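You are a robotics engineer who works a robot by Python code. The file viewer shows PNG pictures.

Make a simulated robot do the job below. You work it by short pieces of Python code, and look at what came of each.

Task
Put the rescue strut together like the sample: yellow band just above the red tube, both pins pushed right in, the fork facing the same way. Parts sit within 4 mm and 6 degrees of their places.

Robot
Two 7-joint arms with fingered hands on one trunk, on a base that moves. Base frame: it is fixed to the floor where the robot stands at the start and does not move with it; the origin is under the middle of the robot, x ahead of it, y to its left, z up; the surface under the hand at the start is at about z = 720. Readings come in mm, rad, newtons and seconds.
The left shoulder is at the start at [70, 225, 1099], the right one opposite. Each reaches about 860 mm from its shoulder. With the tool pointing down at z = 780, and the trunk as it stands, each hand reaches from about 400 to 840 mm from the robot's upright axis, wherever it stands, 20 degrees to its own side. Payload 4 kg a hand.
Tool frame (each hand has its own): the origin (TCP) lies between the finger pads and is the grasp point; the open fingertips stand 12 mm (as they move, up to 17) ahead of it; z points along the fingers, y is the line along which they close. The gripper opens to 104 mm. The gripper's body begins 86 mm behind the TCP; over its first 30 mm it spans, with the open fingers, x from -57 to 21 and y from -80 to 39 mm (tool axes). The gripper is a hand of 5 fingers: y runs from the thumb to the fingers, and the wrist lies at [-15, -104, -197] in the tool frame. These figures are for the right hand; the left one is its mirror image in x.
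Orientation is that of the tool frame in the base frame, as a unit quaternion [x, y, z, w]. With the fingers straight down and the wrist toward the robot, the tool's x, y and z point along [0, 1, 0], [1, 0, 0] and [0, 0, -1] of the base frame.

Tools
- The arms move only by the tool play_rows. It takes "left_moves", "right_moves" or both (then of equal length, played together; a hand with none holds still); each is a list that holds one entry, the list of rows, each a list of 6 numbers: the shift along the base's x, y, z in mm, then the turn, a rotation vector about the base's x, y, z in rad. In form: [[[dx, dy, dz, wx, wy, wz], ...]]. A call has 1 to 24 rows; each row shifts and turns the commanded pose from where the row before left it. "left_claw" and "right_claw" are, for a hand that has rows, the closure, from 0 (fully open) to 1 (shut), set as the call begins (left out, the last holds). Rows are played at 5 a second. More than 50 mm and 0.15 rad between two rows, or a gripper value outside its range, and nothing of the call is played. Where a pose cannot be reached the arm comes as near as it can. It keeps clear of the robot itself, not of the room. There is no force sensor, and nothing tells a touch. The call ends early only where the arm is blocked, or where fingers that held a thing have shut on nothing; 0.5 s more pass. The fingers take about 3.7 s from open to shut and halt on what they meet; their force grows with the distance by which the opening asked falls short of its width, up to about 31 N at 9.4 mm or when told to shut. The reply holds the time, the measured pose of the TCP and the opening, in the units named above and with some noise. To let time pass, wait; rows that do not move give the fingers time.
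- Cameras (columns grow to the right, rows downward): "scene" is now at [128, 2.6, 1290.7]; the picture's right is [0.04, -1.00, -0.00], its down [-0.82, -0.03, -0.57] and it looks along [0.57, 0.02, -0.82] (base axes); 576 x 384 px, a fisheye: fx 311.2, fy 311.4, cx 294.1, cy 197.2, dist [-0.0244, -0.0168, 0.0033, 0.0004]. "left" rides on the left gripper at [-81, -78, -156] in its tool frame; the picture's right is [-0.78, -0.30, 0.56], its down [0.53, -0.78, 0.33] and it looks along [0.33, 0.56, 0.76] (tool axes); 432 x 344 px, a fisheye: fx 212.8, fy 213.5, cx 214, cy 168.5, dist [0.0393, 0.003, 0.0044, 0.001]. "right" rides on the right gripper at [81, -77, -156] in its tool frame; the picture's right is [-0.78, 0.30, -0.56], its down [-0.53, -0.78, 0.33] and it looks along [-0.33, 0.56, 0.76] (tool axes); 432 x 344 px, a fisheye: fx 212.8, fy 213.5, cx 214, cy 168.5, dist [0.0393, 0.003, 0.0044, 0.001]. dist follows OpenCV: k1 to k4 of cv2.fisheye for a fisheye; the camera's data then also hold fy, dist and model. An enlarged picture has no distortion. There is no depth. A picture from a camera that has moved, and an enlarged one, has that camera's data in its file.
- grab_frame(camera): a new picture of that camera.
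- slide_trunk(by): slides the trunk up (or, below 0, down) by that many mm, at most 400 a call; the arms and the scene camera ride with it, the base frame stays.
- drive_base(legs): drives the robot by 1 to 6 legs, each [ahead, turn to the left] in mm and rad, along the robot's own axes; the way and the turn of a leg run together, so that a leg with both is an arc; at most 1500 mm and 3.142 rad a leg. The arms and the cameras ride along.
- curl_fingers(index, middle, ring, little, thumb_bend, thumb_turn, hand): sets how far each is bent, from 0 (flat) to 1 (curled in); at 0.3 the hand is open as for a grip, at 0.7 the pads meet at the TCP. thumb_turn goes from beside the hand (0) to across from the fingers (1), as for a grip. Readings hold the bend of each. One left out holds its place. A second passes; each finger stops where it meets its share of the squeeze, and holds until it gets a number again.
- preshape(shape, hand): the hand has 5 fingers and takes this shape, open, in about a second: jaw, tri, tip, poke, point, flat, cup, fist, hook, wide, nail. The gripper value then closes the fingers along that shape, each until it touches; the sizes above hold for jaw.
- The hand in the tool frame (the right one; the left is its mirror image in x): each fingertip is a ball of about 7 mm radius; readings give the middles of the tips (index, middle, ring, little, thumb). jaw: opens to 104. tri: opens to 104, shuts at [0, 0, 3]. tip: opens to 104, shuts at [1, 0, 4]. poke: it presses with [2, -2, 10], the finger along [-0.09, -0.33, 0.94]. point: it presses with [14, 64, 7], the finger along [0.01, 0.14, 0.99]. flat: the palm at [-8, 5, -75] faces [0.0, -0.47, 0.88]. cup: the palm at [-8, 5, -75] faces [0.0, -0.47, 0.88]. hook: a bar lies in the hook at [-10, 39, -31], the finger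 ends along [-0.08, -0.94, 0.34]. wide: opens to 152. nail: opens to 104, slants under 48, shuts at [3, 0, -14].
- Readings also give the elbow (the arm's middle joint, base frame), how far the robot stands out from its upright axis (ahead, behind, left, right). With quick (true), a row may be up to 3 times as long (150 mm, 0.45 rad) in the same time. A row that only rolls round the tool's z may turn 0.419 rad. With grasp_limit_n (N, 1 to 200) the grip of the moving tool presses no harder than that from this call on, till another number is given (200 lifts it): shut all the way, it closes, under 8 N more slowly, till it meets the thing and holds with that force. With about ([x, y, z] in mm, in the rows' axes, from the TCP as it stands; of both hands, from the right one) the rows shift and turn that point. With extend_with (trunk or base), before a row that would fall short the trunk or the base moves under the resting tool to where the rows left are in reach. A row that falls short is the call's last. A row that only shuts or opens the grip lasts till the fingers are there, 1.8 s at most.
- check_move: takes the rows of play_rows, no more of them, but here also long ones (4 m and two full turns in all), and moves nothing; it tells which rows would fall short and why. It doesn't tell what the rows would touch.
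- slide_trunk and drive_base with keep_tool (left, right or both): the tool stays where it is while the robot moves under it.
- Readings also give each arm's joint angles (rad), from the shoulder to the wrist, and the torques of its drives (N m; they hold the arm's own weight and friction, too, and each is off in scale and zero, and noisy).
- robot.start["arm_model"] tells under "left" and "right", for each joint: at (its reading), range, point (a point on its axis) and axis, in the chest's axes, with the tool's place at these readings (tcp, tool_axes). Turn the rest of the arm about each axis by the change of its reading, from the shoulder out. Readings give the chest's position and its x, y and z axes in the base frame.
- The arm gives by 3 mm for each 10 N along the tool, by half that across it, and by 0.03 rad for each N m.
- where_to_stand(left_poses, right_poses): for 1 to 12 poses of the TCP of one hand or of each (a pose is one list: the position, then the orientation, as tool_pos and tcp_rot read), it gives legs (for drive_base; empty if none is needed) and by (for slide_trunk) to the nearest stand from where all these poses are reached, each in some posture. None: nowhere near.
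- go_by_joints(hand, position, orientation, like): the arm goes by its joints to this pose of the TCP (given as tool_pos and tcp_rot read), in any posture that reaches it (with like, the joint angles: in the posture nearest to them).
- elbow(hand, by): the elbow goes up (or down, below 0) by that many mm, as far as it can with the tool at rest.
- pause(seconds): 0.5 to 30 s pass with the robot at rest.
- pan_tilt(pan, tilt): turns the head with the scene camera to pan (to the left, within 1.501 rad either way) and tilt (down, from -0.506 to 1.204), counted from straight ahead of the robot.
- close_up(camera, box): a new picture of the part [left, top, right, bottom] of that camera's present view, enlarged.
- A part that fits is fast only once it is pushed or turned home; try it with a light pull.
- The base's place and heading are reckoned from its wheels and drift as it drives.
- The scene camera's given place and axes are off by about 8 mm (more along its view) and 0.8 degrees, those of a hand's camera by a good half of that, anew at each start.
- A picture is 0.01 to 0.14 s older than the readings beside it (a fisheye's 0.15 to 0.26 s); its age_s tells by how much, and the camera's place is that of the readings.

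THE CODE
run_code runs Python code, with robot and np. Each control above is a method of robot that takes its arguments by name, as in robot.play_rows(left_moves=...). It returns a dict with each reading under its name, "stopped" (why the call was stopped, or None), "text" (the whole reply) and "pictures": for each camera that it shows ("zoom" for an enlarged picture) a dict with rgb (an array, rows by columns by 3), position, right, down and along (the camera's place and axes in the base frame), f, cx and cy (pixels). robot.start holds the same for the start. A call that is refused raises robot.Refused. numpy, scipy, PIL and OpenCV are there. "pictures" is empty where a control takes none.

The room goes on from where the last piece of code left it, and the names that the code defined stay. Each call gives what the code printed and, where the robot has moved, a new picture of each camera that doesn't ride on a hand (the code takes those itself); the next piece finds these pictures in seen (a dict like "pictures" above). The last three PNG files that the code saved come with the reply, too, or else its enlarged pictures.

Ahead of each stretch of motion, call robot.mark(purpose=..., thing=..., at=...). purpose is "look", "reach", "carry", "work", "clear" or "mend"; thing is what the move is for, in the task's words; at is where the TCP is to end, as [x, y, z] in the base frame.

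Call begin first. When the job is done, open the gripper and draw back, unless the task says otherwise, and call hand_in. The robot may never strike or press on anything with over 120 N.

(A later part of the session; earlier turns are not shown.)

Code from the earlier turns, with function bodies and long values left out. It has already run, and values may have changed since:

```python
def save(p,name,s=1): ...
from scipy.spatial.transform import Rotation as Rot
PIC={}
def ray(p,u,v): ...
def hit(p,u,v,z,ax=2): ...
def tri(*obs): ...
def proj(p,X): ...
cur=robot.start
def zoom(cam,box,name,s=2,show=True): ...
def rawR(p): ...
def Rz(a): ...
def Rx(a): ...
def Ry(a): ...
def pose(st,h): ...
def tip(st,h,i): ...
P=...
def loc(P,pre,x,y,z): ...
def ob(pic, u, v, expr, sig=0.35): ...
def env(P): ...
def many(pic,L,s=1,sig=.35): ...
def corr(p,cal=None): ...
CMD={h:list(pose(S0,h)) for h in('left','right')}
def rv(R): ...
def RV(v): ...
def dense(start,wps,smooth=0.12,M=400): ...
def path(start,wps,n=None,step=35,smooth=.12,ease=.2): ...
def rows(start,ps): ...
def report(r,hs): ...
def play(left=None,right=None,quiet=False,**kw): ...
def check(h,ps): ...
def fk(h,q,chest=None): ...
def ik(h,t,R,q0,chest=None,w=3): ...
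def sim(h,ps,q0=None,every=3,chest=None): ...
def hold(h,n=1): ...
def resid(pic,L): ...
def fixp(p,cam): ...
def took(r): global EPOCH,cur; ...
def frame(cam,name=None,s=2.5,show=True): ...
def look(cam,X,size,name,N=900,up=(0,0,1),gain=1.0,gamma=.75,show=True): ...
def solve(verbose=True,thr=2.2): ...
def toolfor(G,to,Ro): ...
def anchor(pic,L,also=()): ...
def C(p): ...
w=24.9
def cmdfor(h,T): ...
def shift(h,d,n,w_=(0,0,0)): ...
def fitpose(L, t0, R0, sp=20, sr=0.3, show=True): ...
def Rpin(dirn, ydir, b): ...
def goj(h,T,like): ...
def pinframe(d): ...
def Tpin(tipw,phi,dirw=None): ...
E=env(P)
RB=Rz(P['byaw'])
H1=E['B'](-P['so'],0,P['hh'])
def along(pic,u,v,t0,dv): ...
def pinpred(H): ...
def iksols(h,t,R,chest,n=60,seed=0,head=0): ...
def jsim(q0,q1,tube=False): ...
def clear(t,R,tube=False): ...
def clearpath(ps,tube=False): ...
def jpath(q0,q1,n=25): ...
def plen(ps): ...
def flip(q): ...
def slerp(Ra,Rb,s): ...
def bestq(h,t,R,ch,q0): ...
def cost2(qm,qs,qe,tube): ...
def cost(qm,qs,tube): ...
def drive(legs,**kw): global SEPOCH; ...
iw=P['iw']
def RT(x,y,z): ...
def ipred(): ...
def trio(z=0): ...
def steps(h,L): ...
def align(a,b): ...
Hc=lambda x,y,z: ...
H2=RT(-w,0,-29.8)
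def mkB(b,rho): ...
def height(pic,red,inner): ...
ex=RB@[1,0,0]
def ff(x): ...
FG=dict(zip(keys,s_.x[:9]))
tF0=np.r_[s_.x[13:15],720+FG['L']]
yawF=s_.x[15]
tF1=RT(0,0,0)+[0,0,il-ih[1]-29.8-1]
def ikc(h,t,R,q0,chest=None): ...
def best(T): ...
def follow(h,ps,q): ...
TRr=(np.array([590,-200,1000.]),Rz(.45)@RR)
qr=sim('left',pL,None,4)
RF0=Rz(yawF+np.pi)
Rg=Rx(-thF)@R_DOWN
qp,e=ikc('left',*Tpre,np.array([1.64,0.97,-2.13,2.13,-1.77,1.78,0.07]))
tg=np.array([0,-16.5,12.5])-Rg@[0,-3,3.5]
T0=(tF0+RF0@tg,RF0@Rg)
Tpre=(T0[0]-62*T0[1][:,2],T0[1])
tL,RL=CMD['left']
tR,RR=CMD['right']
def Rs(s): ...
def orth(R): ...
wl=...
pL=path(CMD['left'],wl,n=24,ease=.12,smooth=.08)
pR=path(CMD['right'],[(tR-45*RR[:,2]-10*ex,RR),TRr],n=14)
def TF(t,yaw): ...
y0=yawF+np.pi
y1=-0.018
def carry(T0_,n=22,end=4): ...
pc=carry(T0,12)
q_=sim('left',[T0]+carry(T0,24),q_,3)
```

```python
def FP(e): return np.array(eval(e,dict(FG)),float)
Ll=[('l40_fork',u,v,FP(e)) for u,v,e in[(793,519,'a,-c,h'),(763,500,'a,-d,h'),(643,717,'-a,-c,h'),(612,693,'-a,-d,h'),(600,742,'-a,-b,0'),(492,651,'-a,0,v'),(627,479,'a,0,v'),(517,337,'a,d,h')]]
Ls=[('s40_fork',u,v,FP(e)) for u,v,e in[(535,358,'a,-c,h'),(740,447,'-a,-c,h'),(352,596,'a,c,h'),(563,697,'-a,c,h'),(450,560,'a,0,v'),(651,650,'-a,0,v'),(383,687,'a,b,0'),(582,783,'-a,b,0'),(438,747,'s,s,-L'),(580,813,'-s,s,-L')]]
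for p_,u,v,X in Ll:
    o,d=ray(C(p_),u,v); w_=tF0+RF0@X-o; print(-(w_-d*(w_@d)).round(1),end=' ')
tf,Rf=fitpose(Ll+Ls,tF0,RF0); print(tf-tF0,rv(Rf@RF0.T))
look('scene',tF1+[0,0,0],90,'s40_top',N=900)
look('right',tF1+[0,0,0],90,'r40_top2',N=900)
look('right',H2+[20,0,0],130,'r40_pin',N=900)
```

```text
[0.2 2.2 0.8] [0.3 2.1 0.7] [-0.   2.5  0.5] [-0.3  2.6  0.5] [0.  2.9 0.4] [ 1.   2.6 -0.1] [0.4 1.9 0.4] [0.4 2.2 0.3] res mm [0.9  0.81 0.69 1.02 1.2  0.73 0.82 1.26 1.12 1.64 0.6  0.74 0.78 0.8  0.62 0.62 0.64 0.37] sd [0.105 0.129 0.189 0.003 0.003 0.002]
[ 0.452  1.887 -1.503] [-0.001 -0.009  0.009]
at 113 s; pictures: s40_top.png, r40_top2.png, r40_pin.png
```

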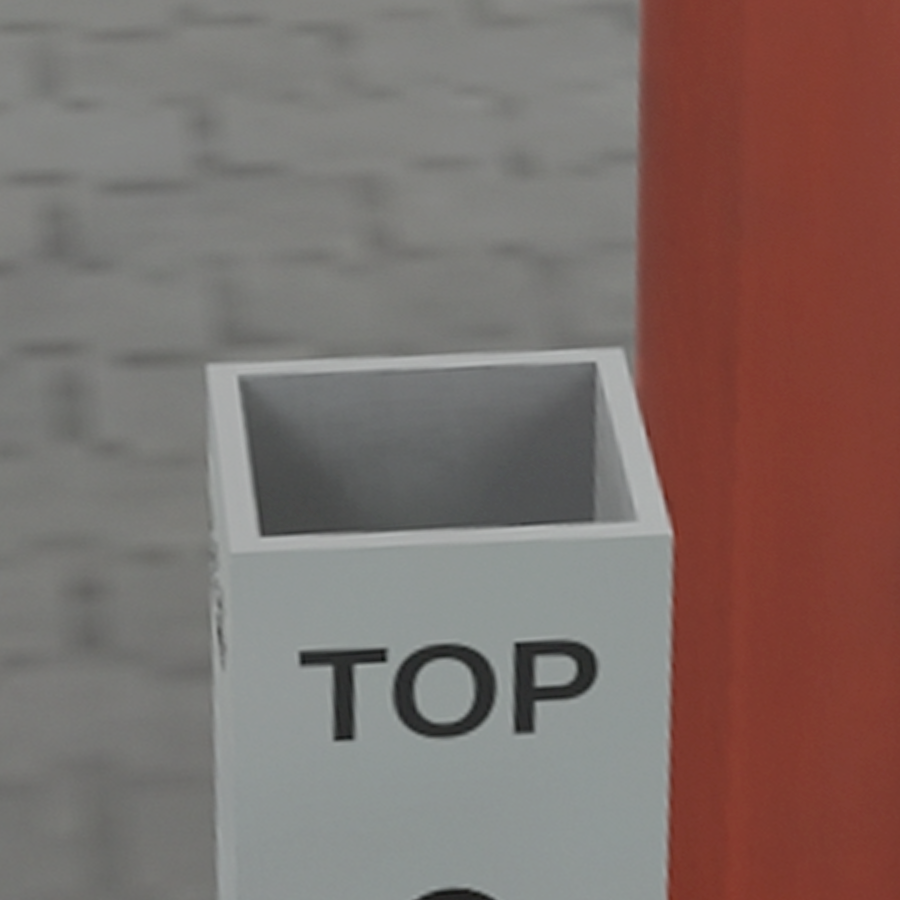

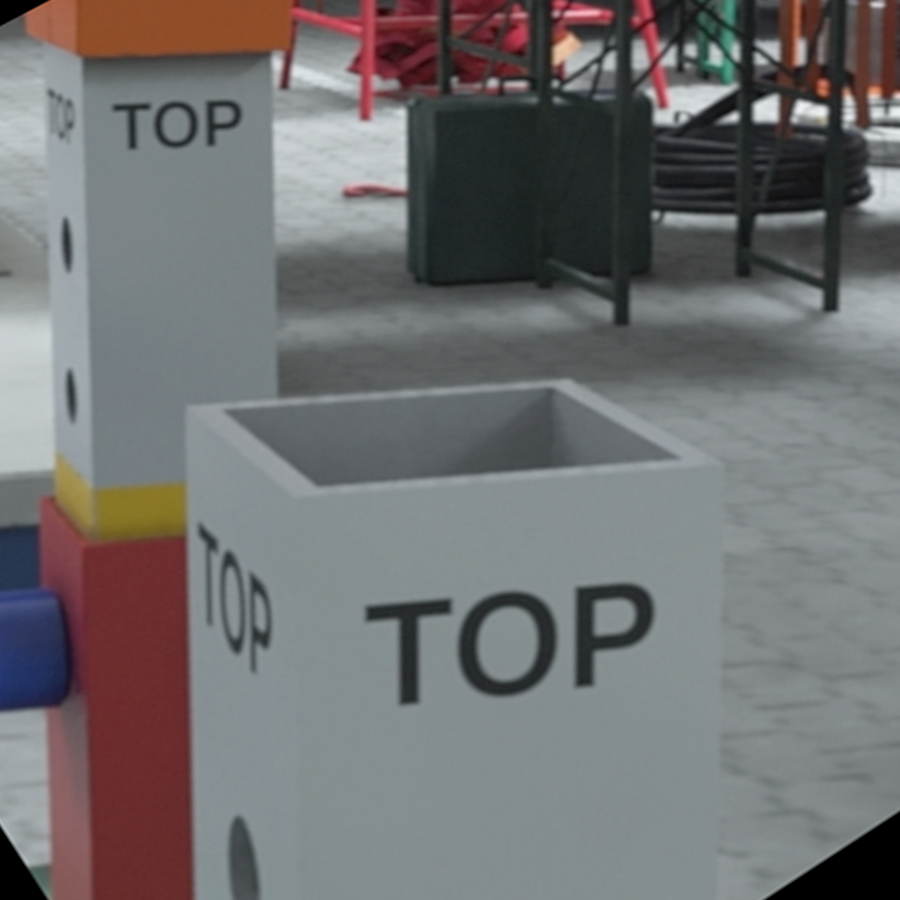

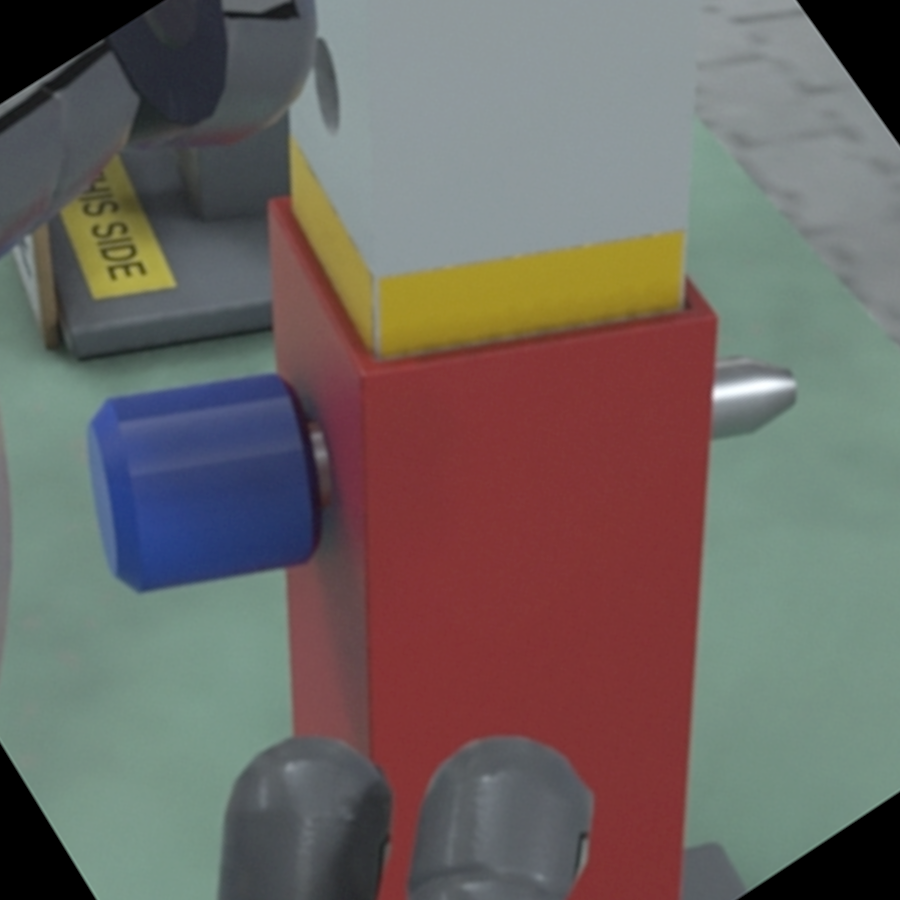

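```python
anchor('s39_a',[(308,404,RT(-w,w,0)),(567,386,RT(-w,-w,0))]); print('after release knob top',along('s39_a',446,626,H2,ex))
anchor('s38_a',[(262,283,RT(-w,w,0)),(608,260,RT(-w,-w,0))]); print('at pull knob top',along('s38_a',445,559,H2,ex))
look('right',[710,347,905],130,'r40_spin',N=900)
look('scene',[700,347,905],130,'s40_spin',N=900)
look('scene',H2+[-10,0,5],130,'s40_pin',N=900)
```

```text
s39_a shift [ 63.229 -15.274  89.999] spread [5.34 5.34]
after release knob top 136.50441483851046
s38_a shift [ 63.766 -15.127  90.344] spread [5.33 5.33]
at pull knob top 141.13370863213856
at 113 s; pictures: r40_spin.png, s40_spin.png, s40_pin.png
```

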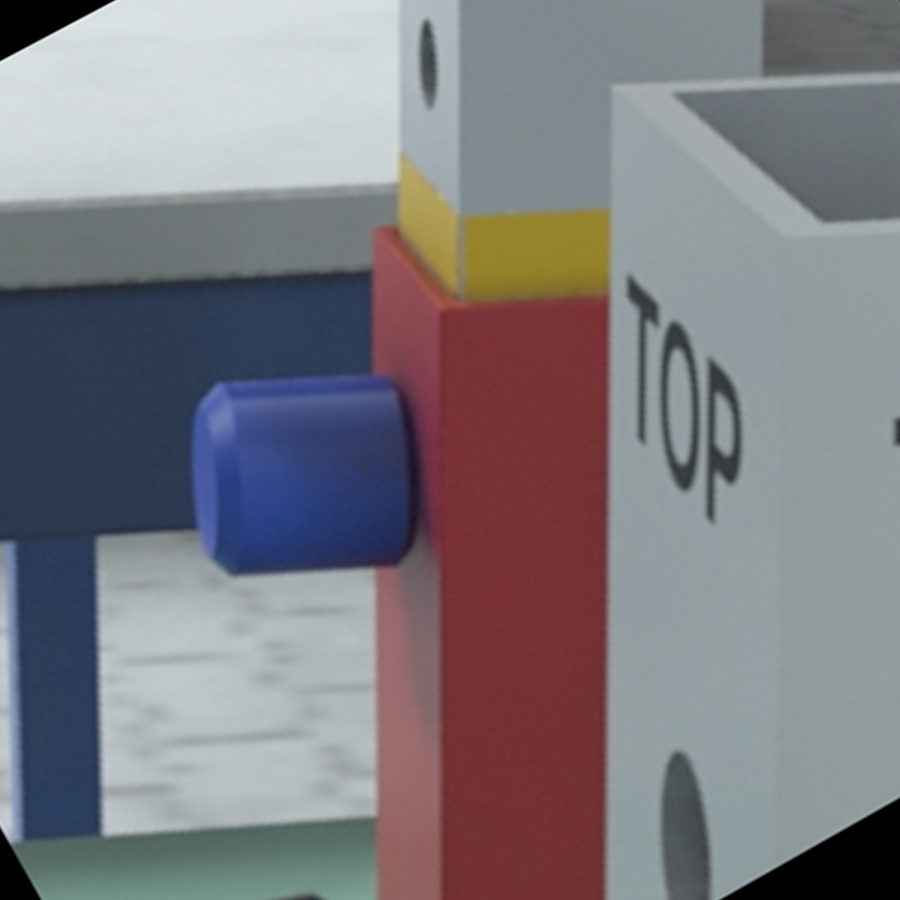

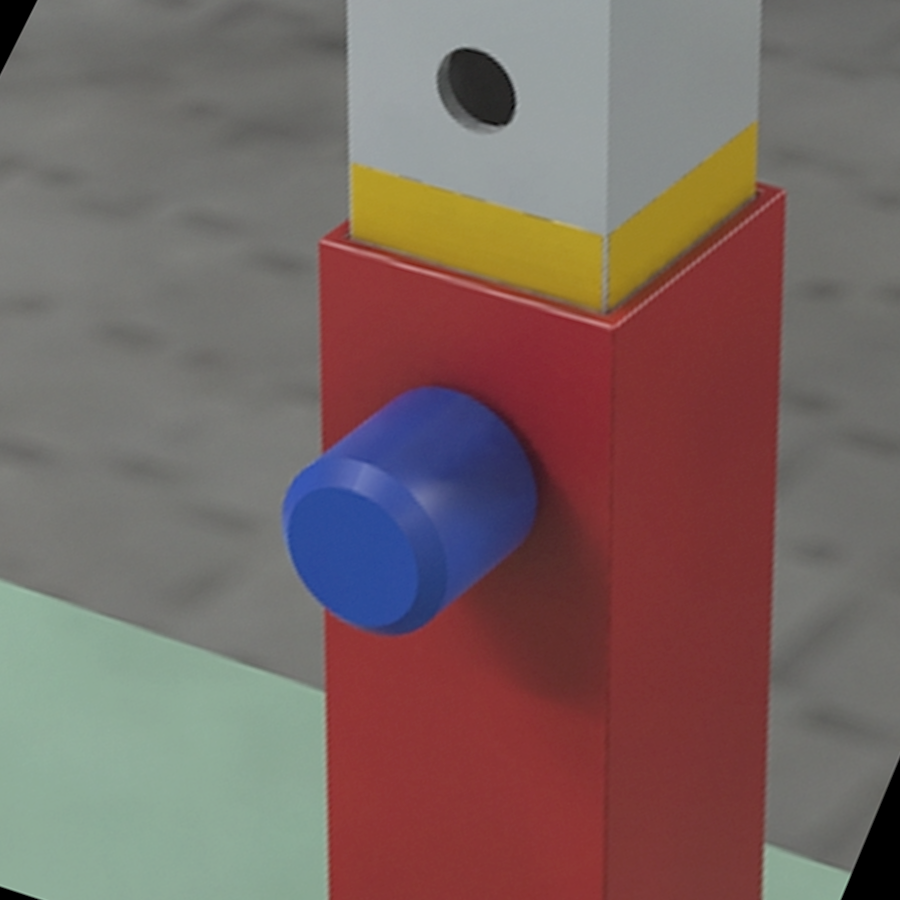

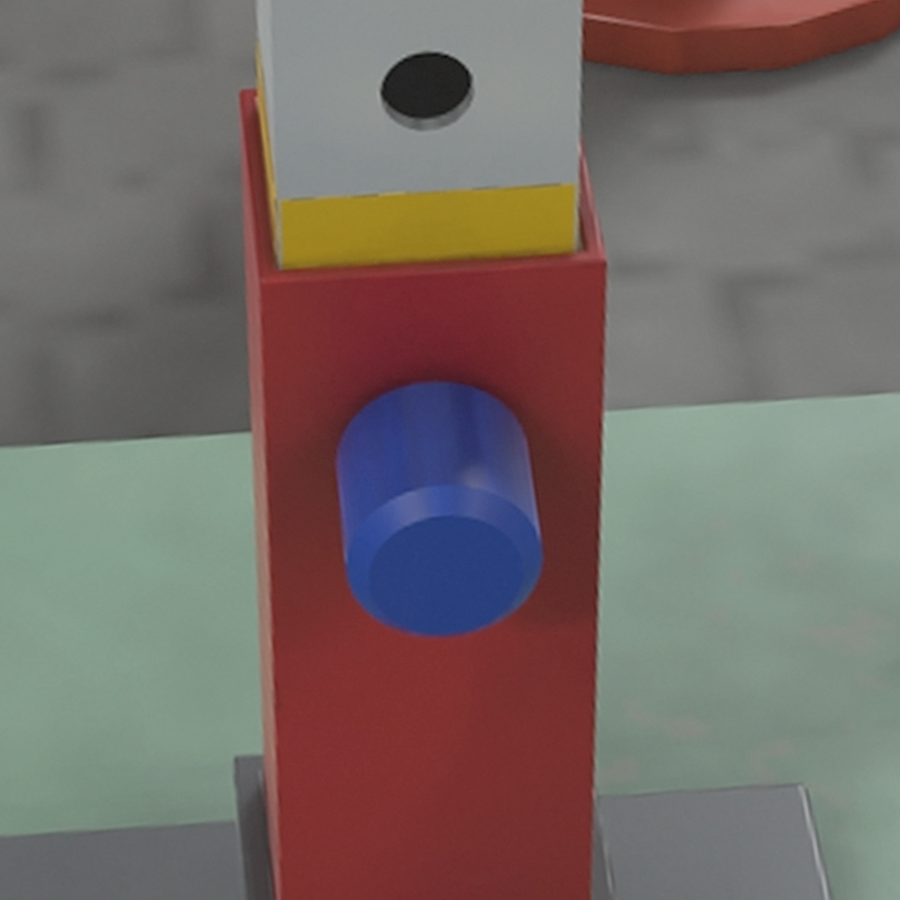

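```python
print(w,iw)
RTo=H2-RB@[-24.9,0,-29.8]; print(RTo)
def RT(x,y,z): return RTo+RB@np.array([x,y,z],float)
w=24.9
anchor('s38_a',[(262,283,RT(-w,w,0)),(608,260,RT(-w,-w,0))]); print('at pull knob top',along('s38_a',445,559,H2,ex))
anchor('r38_a',[(406,185,RT(-w,w,0)),(645,299,RT(-w,-w,0))])
anchor('s39_a',[(308,404,RT(-w,w,0)),(567,386,RT(-w,-w,0))]); print('after release knob top',along('s39_a',446,626,H2,ex))
anchor('s40_pin',[(261,284,RT(-w,w,0)),(607,261,RT(-w,-w,0))]); print('now knob top',along('s40_pin',446,575,H2,ex))
anchor('r40_pin',[(269,203,RT(-w,w,0)),(363,372,RT(-w,-w,0)),(718,318,RT(w,-w,0))]); print('now knob top, tip',along('r40_pin',98,494,H2,ex),along('r40_pin',796,386,H2,ex))
print(tri((C('s40_pin'),446,575),(C('r40_pin'),98,494))[0]-H2)
look('scene',H1+[-10,0,5],130,'s40_low',N=900)
look('scene',[695,347,765],130,'s40_slow',N=900)
look('right',H1+[10,0,5],180,'r40_low',N=900)
p_=robot.grab_frame(camera='right')['pictures']['right']; print({k:v for k,v in p_.items() if k!='rgb'})
```

```text
24.9 21.398736174313132
[654.559 -61.282 931.871]
s38_a shift [-0.018 -0.903  0.121] spread [0.22 0.22]
at pull knob top -28.14036933501458
r38_a shift [ 1.929 -1.418  0.734] spread [0.49 0.49]
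s39_a shift [-0.535 -1.079 -0.564] spread [0.3 0.3]
after release knob top -32.62762911587885
s40_pin shift [ 0.055 -1.053  0.244] spread [0.22 0.22]
now knob top -31.485036288948145
r40_pin shift [-0.381 -0.692 -1.243] spread [0.55 0.64 0.53]
now knob top, tip -31.462587399380578 73.86224234348953
[-31.457   2.169   0.16 ]
{'position': array([ 550.5, -352.9, 1108.1]), 'right': array([-0.907, -0.064, -0.417]), 'down': array([-0.325,  0.737,  0.593]), 'along': array([ 0.269,  0.673, -0.689]), 'f': 212.8, 'cx': 214.0, 'cy': 168.5, 'fy': 213.5, 'dist': array([0.039, 0.003, 0.004, 0.001]), 'model': 'fisheye', 'age_s': 0.2}
at 113 s; pictures: s40_low.png, s40_slow.png, r40_low.png
```

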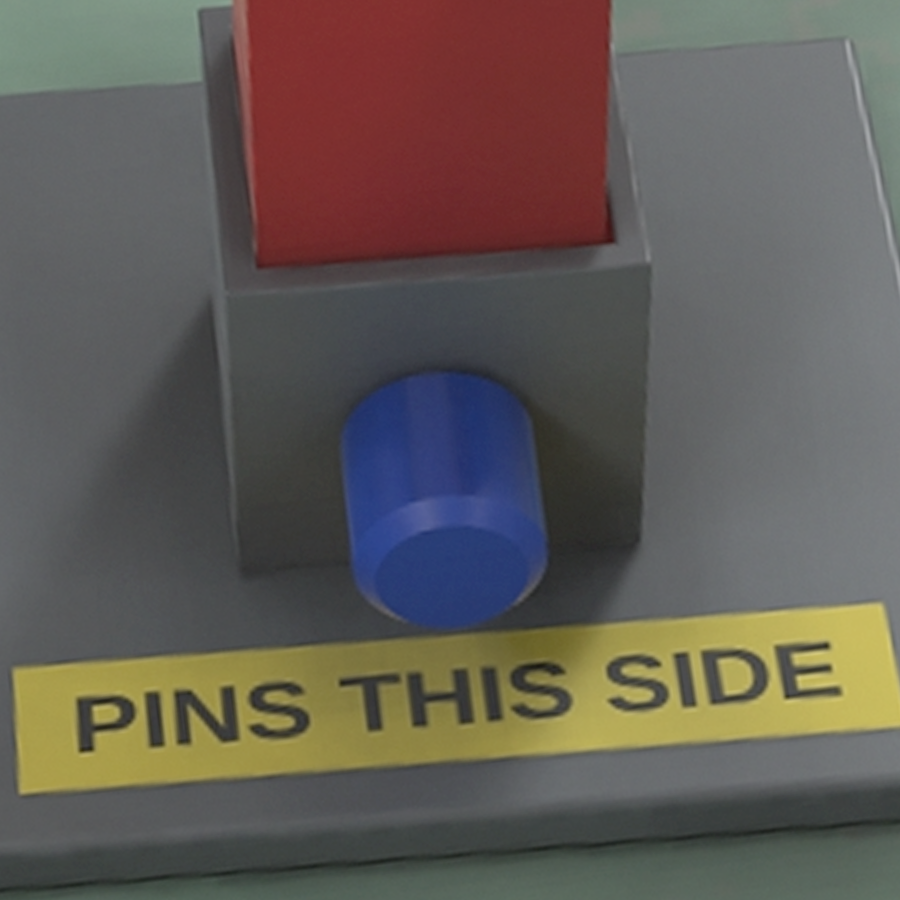

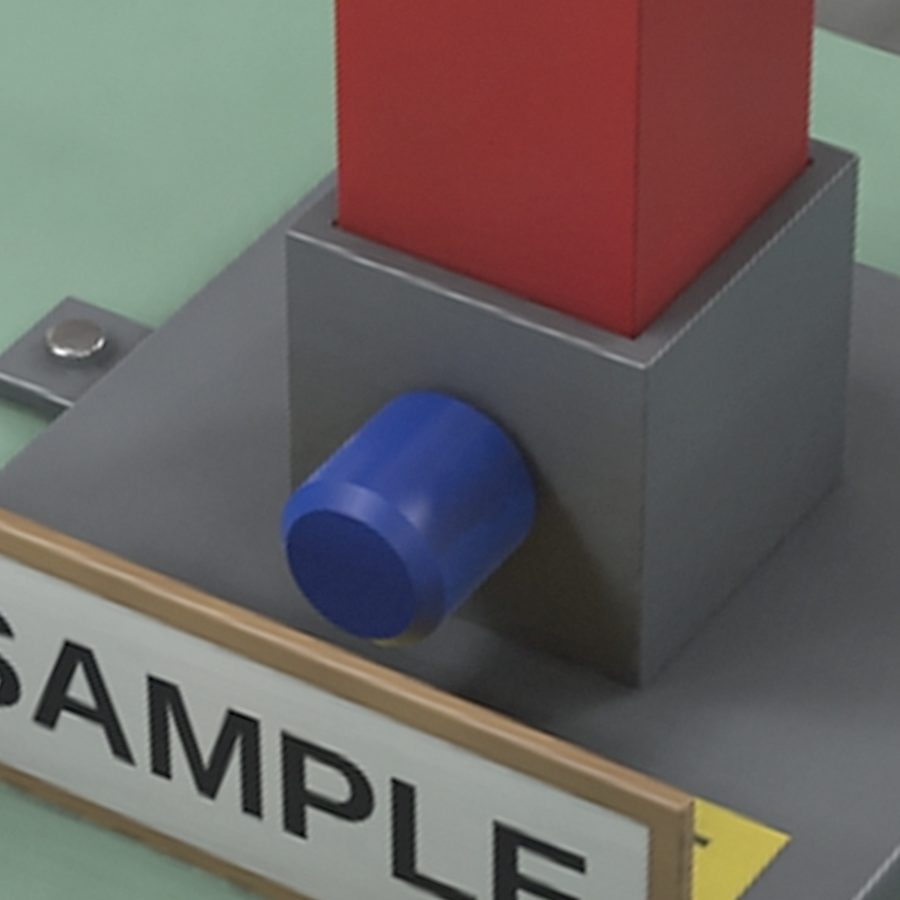

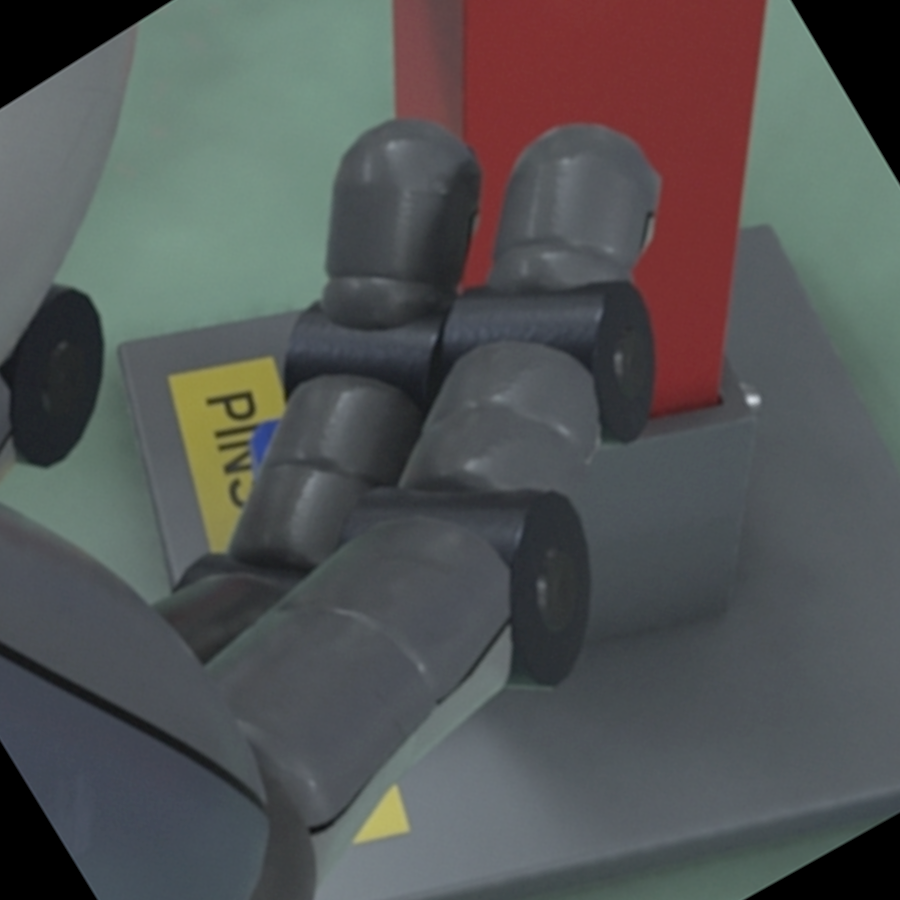

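```python
B=E['B']; so=P['so']; sh=P['sh']
anchor('s40_low',[(227,297,B(-so,so,sh)),(651,264,B(-so,-so,sh))]); print('lower knob top',along('s40_low',451,576,H1,ex))
anchor('r34_a',[(556,814,B(-so,so,sh)),(750,926,B(-so,-so,sh)),(874,797,B(so,-so,sh))])
print(tri((C('s40_low'),451,576),(C('r34_a'),568,1011))[0]-H1)
dS=np.array([728.7-654.56,346.6+61.28,0])
anchor('s40_slow',[(286,234,B(-so,so,sh)+dS),(646,371,B(-so,-so,sh)+dS),(858,157,B(so,-so,sh)+dS)]); print('sample lower knob top',along('s40_slow',350,574,H1+dS,ex))
anchor('s40_spin',[(319,242,RT(-w,w,0)+dS),(612,332,RT(-w,-w,0)+dS),(787,191,RT(w,-w,0)+dS)]); print('sample upper knob top',along('s40_spin',353,557,H2+dS,ex))
tm,Rm=fitpose([('s40_top',206,364,[iw,iw,0]),('s40_top',623,347,[iw,-iw,0]),('s40_top',231,554,[-iw,iw,0]),('s40_top',673,534,[-iw,-iw,0]),
 ('r40_top2',187,406,[-iw,iw,0]),('r40_top2',572,378,[iw,iw,0]),('r40_top2',724,464,[iw,-iw,0]),('r40_top2',297,497,[-iw,-iw,0])],tF1,RB)
print(tm,rv(Rm))
print([ (RB.T@(hit(C('s40_top'),u,v,tm[2],2)-tm)).round(1) for u,v in[(238,375),(596,361),(260,536),(637,520),(206,364),(623,347),(231,554),(673,534)]])
```

```text
s40_low shift [ 0.027 -0.304  0.061] spread [0.19 0.19]
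lower knob top -29.59151255590959
r34_a shift [-0.007 -1.74  -0.856] spread [0.68 0.59 0.32]
[-28.416   2.124   0.043]
s40_slow shift [0.683 0.666 1.244] spread [0.12 0.07 0.06]
sample lower knob top -29.609696259994703
s40_spin shift [0.596 0.365 1.303] spread [0.22 0.31 0.13]
sample upper knob top -29.58615284096527
res mm [0.5  0.39 0.53 0.36 0.44 0.58 0.24 0.44] sd [0.157 0.145 0.122 0.005 0.005 0.005]
[ 654.462  -59.545 1040.801] [-0.001 -0.005 -0.022]
[array([17.6, 18.4,  0. ]), array([ 17.6, -18.4,   0. ]), array([-19.1,  18.5,   0. ]), array([-19.1, -18.2,   0. ]), array([20.6, 21.5,  0. ]), array([ 20.7, -21.6,   0. ]), array([-22.7,  21.5,   0. ]), array([-22.4, -21.3,   0. ])]
at 113 s; pictures: none, as the robot has not moved
```

```python
T0c=(T0[0]+[0.3,2.0,0],Rz(.006)@T0[1])
r=play(left=path(CMD['left'],[T0c],n=6),left_claw=0.33)
look('scene',tF0+[0,0,15],150,'s41_fork',N=900)
look('left',tF0+[0,0,20],170,'l41_fork',N=900)
print([(RF0.T@(tip(cur,'left',i)-tF0-[0.3,2.2,0])).round(1) for i in range(5)])
```

```text
t 114.8 stopped None chest [-0.8, 0.4, 1096.5] base [-2.5, 1.1, -0.004]
left [366.9 344.6 762.9] err [-1.484 -2.366 -2.462] [ 0.001  0.002 -0.   ] open 71.0 
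  q [1.593, 0.976, -2.121, 2.175, -1.934, 1.798, 0.206] elbow [268.5, 490.0, 1093.2] 
  tq [11.63, -1.07, 5.39, 1.93, -0.1, 0.82, -0.07]
[array([ 43.9, -20.4,  10.5]), array([44. , -2.5,  8. ]), array([43.7, 13.7,  9. ]), array([43.9, 30. , 18.7]), array([-41.9, -14.7,  11. ])]
at 115 s; pictures: scene, s41_fork.png, l41_fork.png
```

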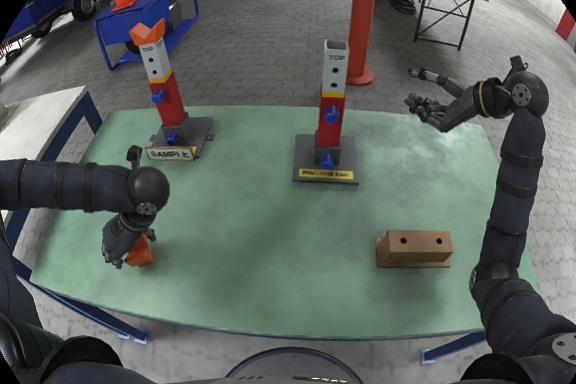

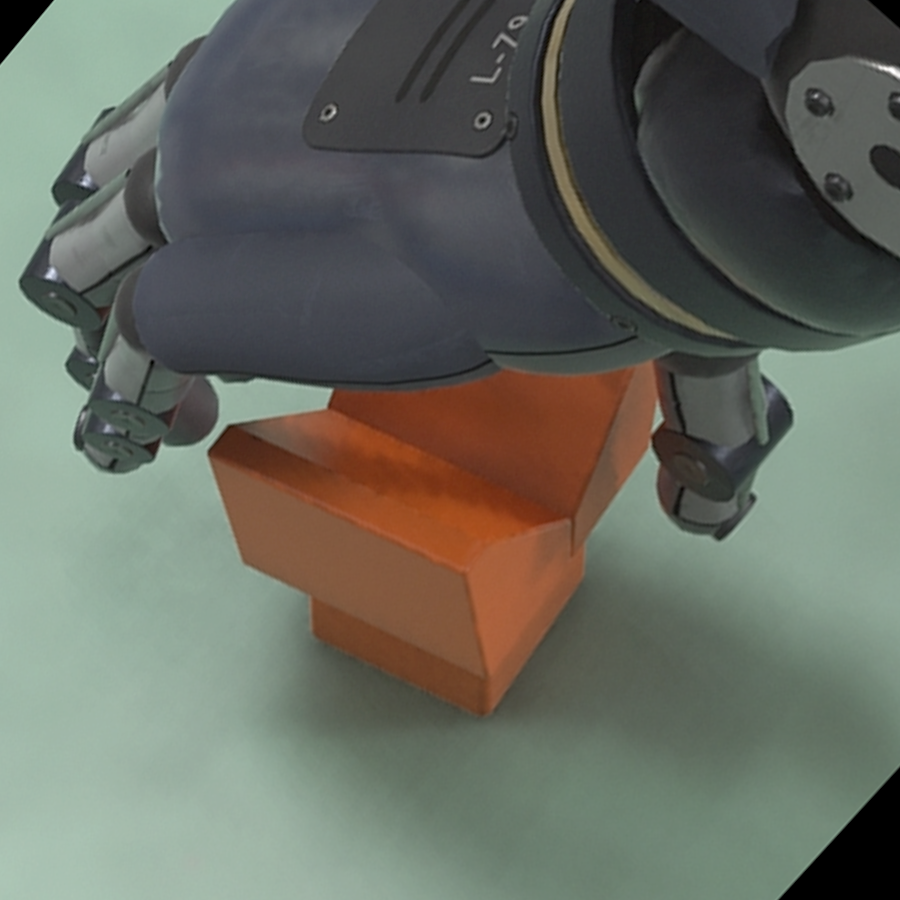

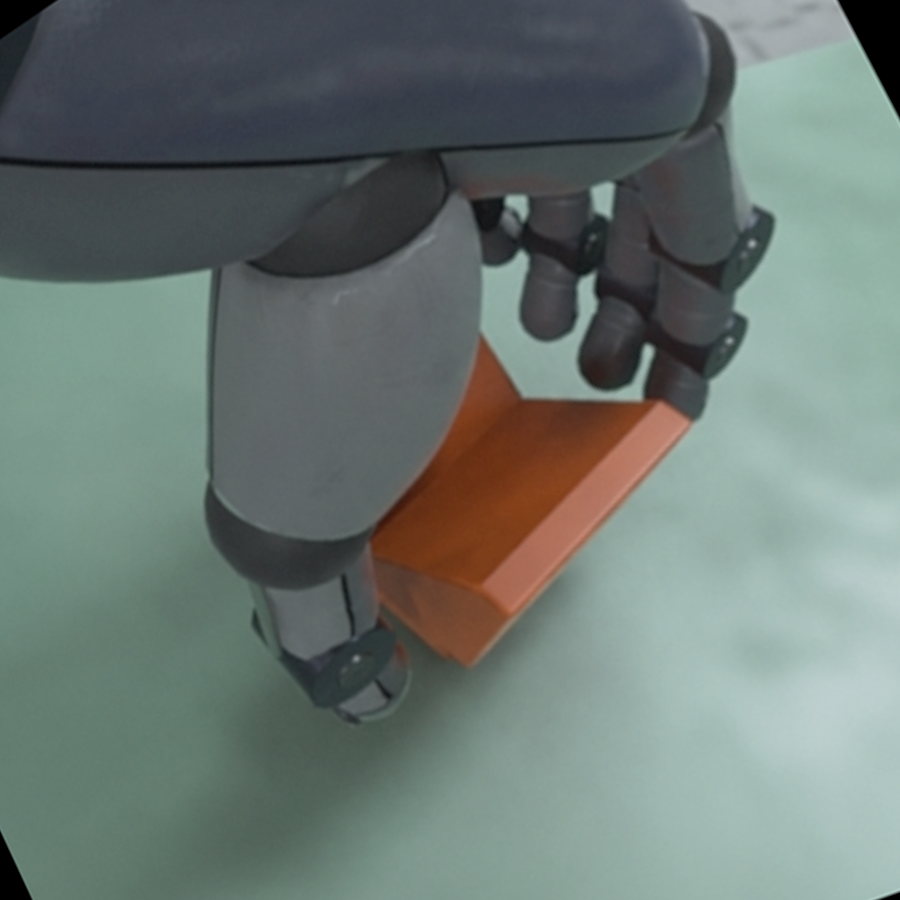

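```python
r=play(left=hold('left'),left_claw=1)
print(cur['left_fingertips'],cur['left_bend'])
print([(RF0.T@(tip(cur,'left',i)-tF0-[0.3,2.2,0])).round(1) for i in range(5)])
look('scene',tF0+[0,0,15],150,'s42_fork',N=900)
look('left',tF0+[0,0,20],170,'l42_fork',N=900)
```

```text
t 116.7 stopped None chest [-0.8, 0.4, 1096.5] base [-2.5, 1.1, -0.004]
left [367.  344.4 762.8] err [-1.384 -2.566 -2.562] [ 0.001  0.002 -0.   ] open 36.2 
  q [1.592, 0.974, -2.121, 2.173, -1.934, 1.798, 0.208] elbow [269.6, 489.7, 1088.8] 
  tq [11.42, -1.29, 5.26, 1.76, -0.11, 0.84, -0.14]
[[-5.2, 26.0, 4.6], [10.8, 26.2, 3.9], [27.9, 25.0, 0.4], [41.9, 40.5, -12.0], [-0.7, -31.3, 3.2]] [0.55, 0.56, 0.57, 0.46, 0.55, 1.0]
[array([ 27.1, -19.2,   9.8]), array([27.2, -3.3,  7.7]), array([25.9, 14.1,  8.2]), array([41.3, 30.1, 18.1]), array([-30.2, -14.9,  10.3])]
at 117 s; pictures: scene, s42_fork.png, l42_fork.png
```

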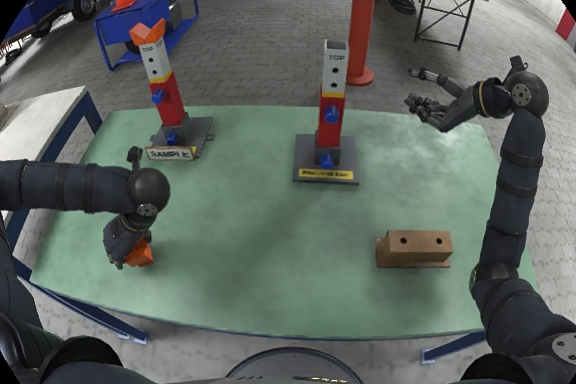

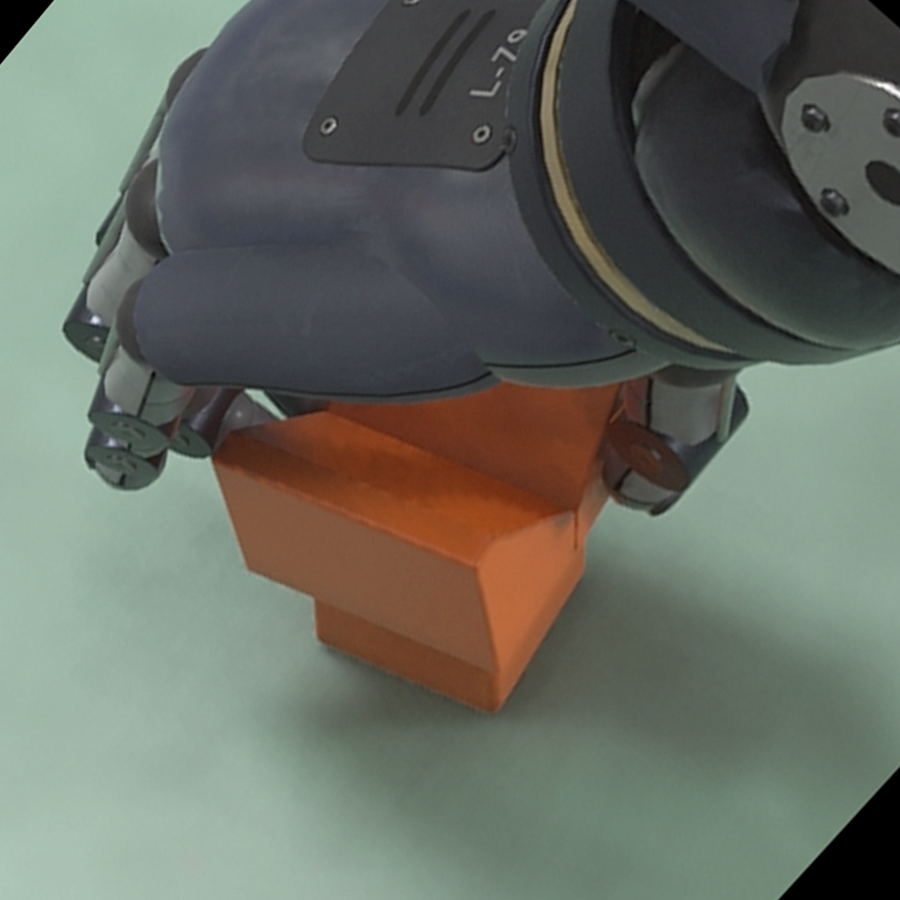

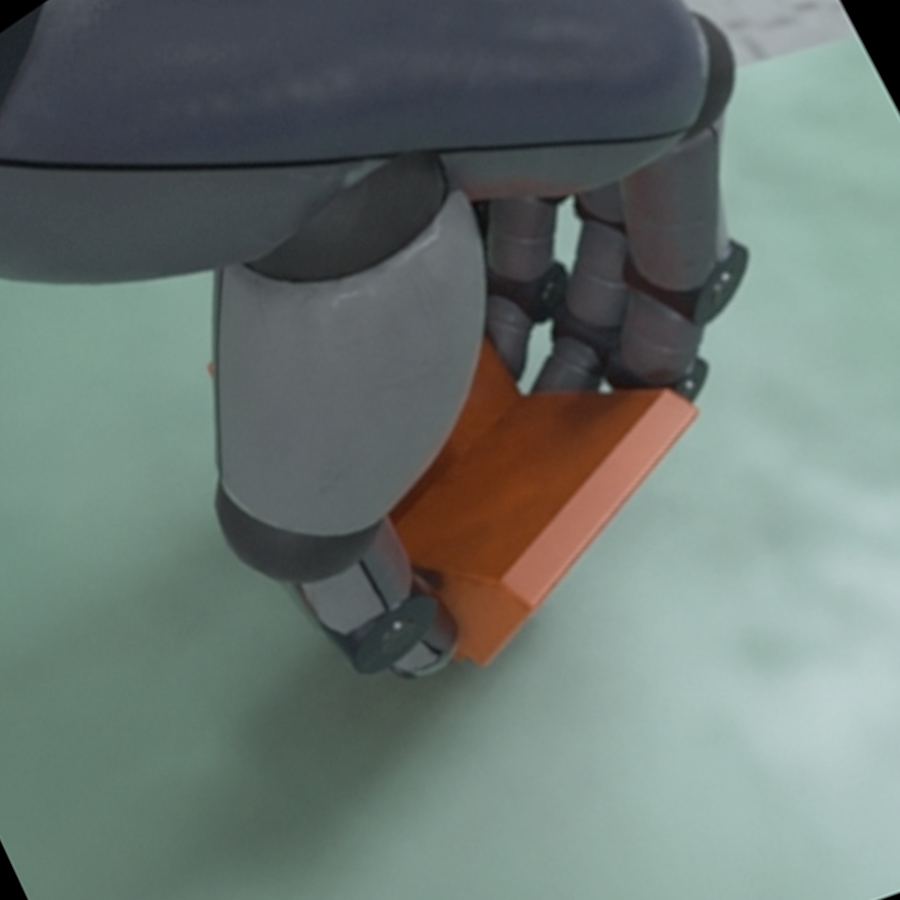

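```python
Ll=[('l42_fork',u,v,FP(e)) for u,v,e in[(701,408,'a,-c,h'),(668,388,'a,-d,h'),(532,608,'-a,-c,h'),(499,581,'-a,-d,h'),(485,666,'-a,-b,0'),(522,394,'a,0,v'),(207,368,'-a,c,h')]]
Ls=[('s42_fork',u,v,FP(e)) for u,v,e in[(212,458,'a,c,h'),(478,569,'-a,c,h'),(329,411,'a,0,v'),(576,512,'-a,0,v'),(248,569,'a,b,0'),(499,676,'-a,b,0'),(316,640,'s,s,-L'),(497,714,'-s,s,-L')]]
PIC['s42_fork']['shift']=np.array([0.3,2.2,0])
tf,Rf=fitpose(Ll+Ls,tF0,RF0); print(tf-tF0,rv(Rf@RF0.T))
t,R=pose(cur,'left'); GF=(R.T@(tf-t),R.T@Rf); print(GF)
tg=-GF[1].T@GF[0]; Rg=GF[1].T
y0=np.arctan2(Rf[1,0],Rf[0,0]); y1=-0.02; tF1=tm.copy()
pc=carry(tuple(CMD['left']),23,end=8); pc.append(pc[-1])
print(np.abs(np.array(rows(CMD['left'],pc))).max(0)); check('left',pc)
for p_ in pc[-8:]: print((p_[0]+p_[1]@(GF[0]+GF[1]@[0,0,-30])-tF1).round(1))
```

```text
res mm [0.61 0.72 0.11 0.24 0.33 1.68 1.27 0.68 0.83 0.14 0.84 0.44 0.74 0.25 0.65] sd [0.114 0.13  0.185 0.003 0.003 0.003]
[-0.1    0.686  1.722] [ 0.    -0.004  0.036]
(array([16.27 , -2.223,  8.994]), array([[ 0.03 ,  0.985, -0.168],
       [ 1.   , -0.03 ,  0.003],
       [-0.002, -0.168, -0.986]]))
[18.844 26.217 18.883  0.     0.001  0.112]
every row is in reach
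left fingertips at the last pose, as now bent (base frame): [[681.0, -81.0, 1087.0], [682.0, -66.0, 1084.0], [682.0, -49.0, 1085.0], [698.0, -33.0, 1094.0], [625.0, -75.0, 1087.0]]
[-84.6 117.2 -19. ]
[-68.7  94.2  -2.4]
[-52.5  70.9  13.3]
[-34.2  45.7  20.4]
[-14.7  19.6  19.1]
[-4.4  5.8 12.2]
[ 0. -0.  8.]
[ 0. -0.  8.]
at 117 s; pictures: scene
```

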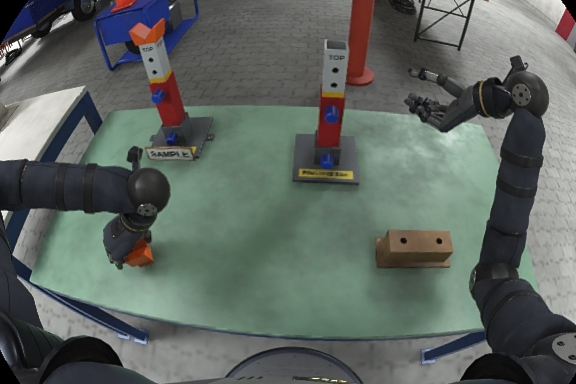

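```python
robot.mark(purpose='carry',thing='fork',at=[float(x) for x in TF(tF1,y1)[0]])
r=play(left=pc)
print(cur['left_fingertips'])
look('scene',tF1+[0,0,28],130,'s43',N=1100)
look('right',tF1+[0,0,28],130,'r43',N=1100)
look('left',tF1+[0,0,30],150,'l43',N=1000)
```

```text
t 122.0 stopped None chest [-0.5, 0.1, 1096.3] base [-2.5, 1.1, -0.004]
left [ 655.6  -75.1 1089.8] err [-0.327 -0.942 -0.613] [-0.001  0.002 -0.001] open 34.2 
  q [1.946, 0.061, -1.593, 1.049, -1.696, 1.262, -2.093] elbow [375.6, 227.5, 1219.1] 
  tq [20.8, 1.88, 7.01, -1.26, -0.75, -0.91, -0.04]
[[-5.2, 26.0, 4.6], [10.8, 26.2, 3.9], [27.8, 26.3, 0.1], [43.0, 36.5, -11.7], [0.1, -31.0, 2.8]]
at 122 s; pictures: scene, s43.png, r43.png, l43.png
```

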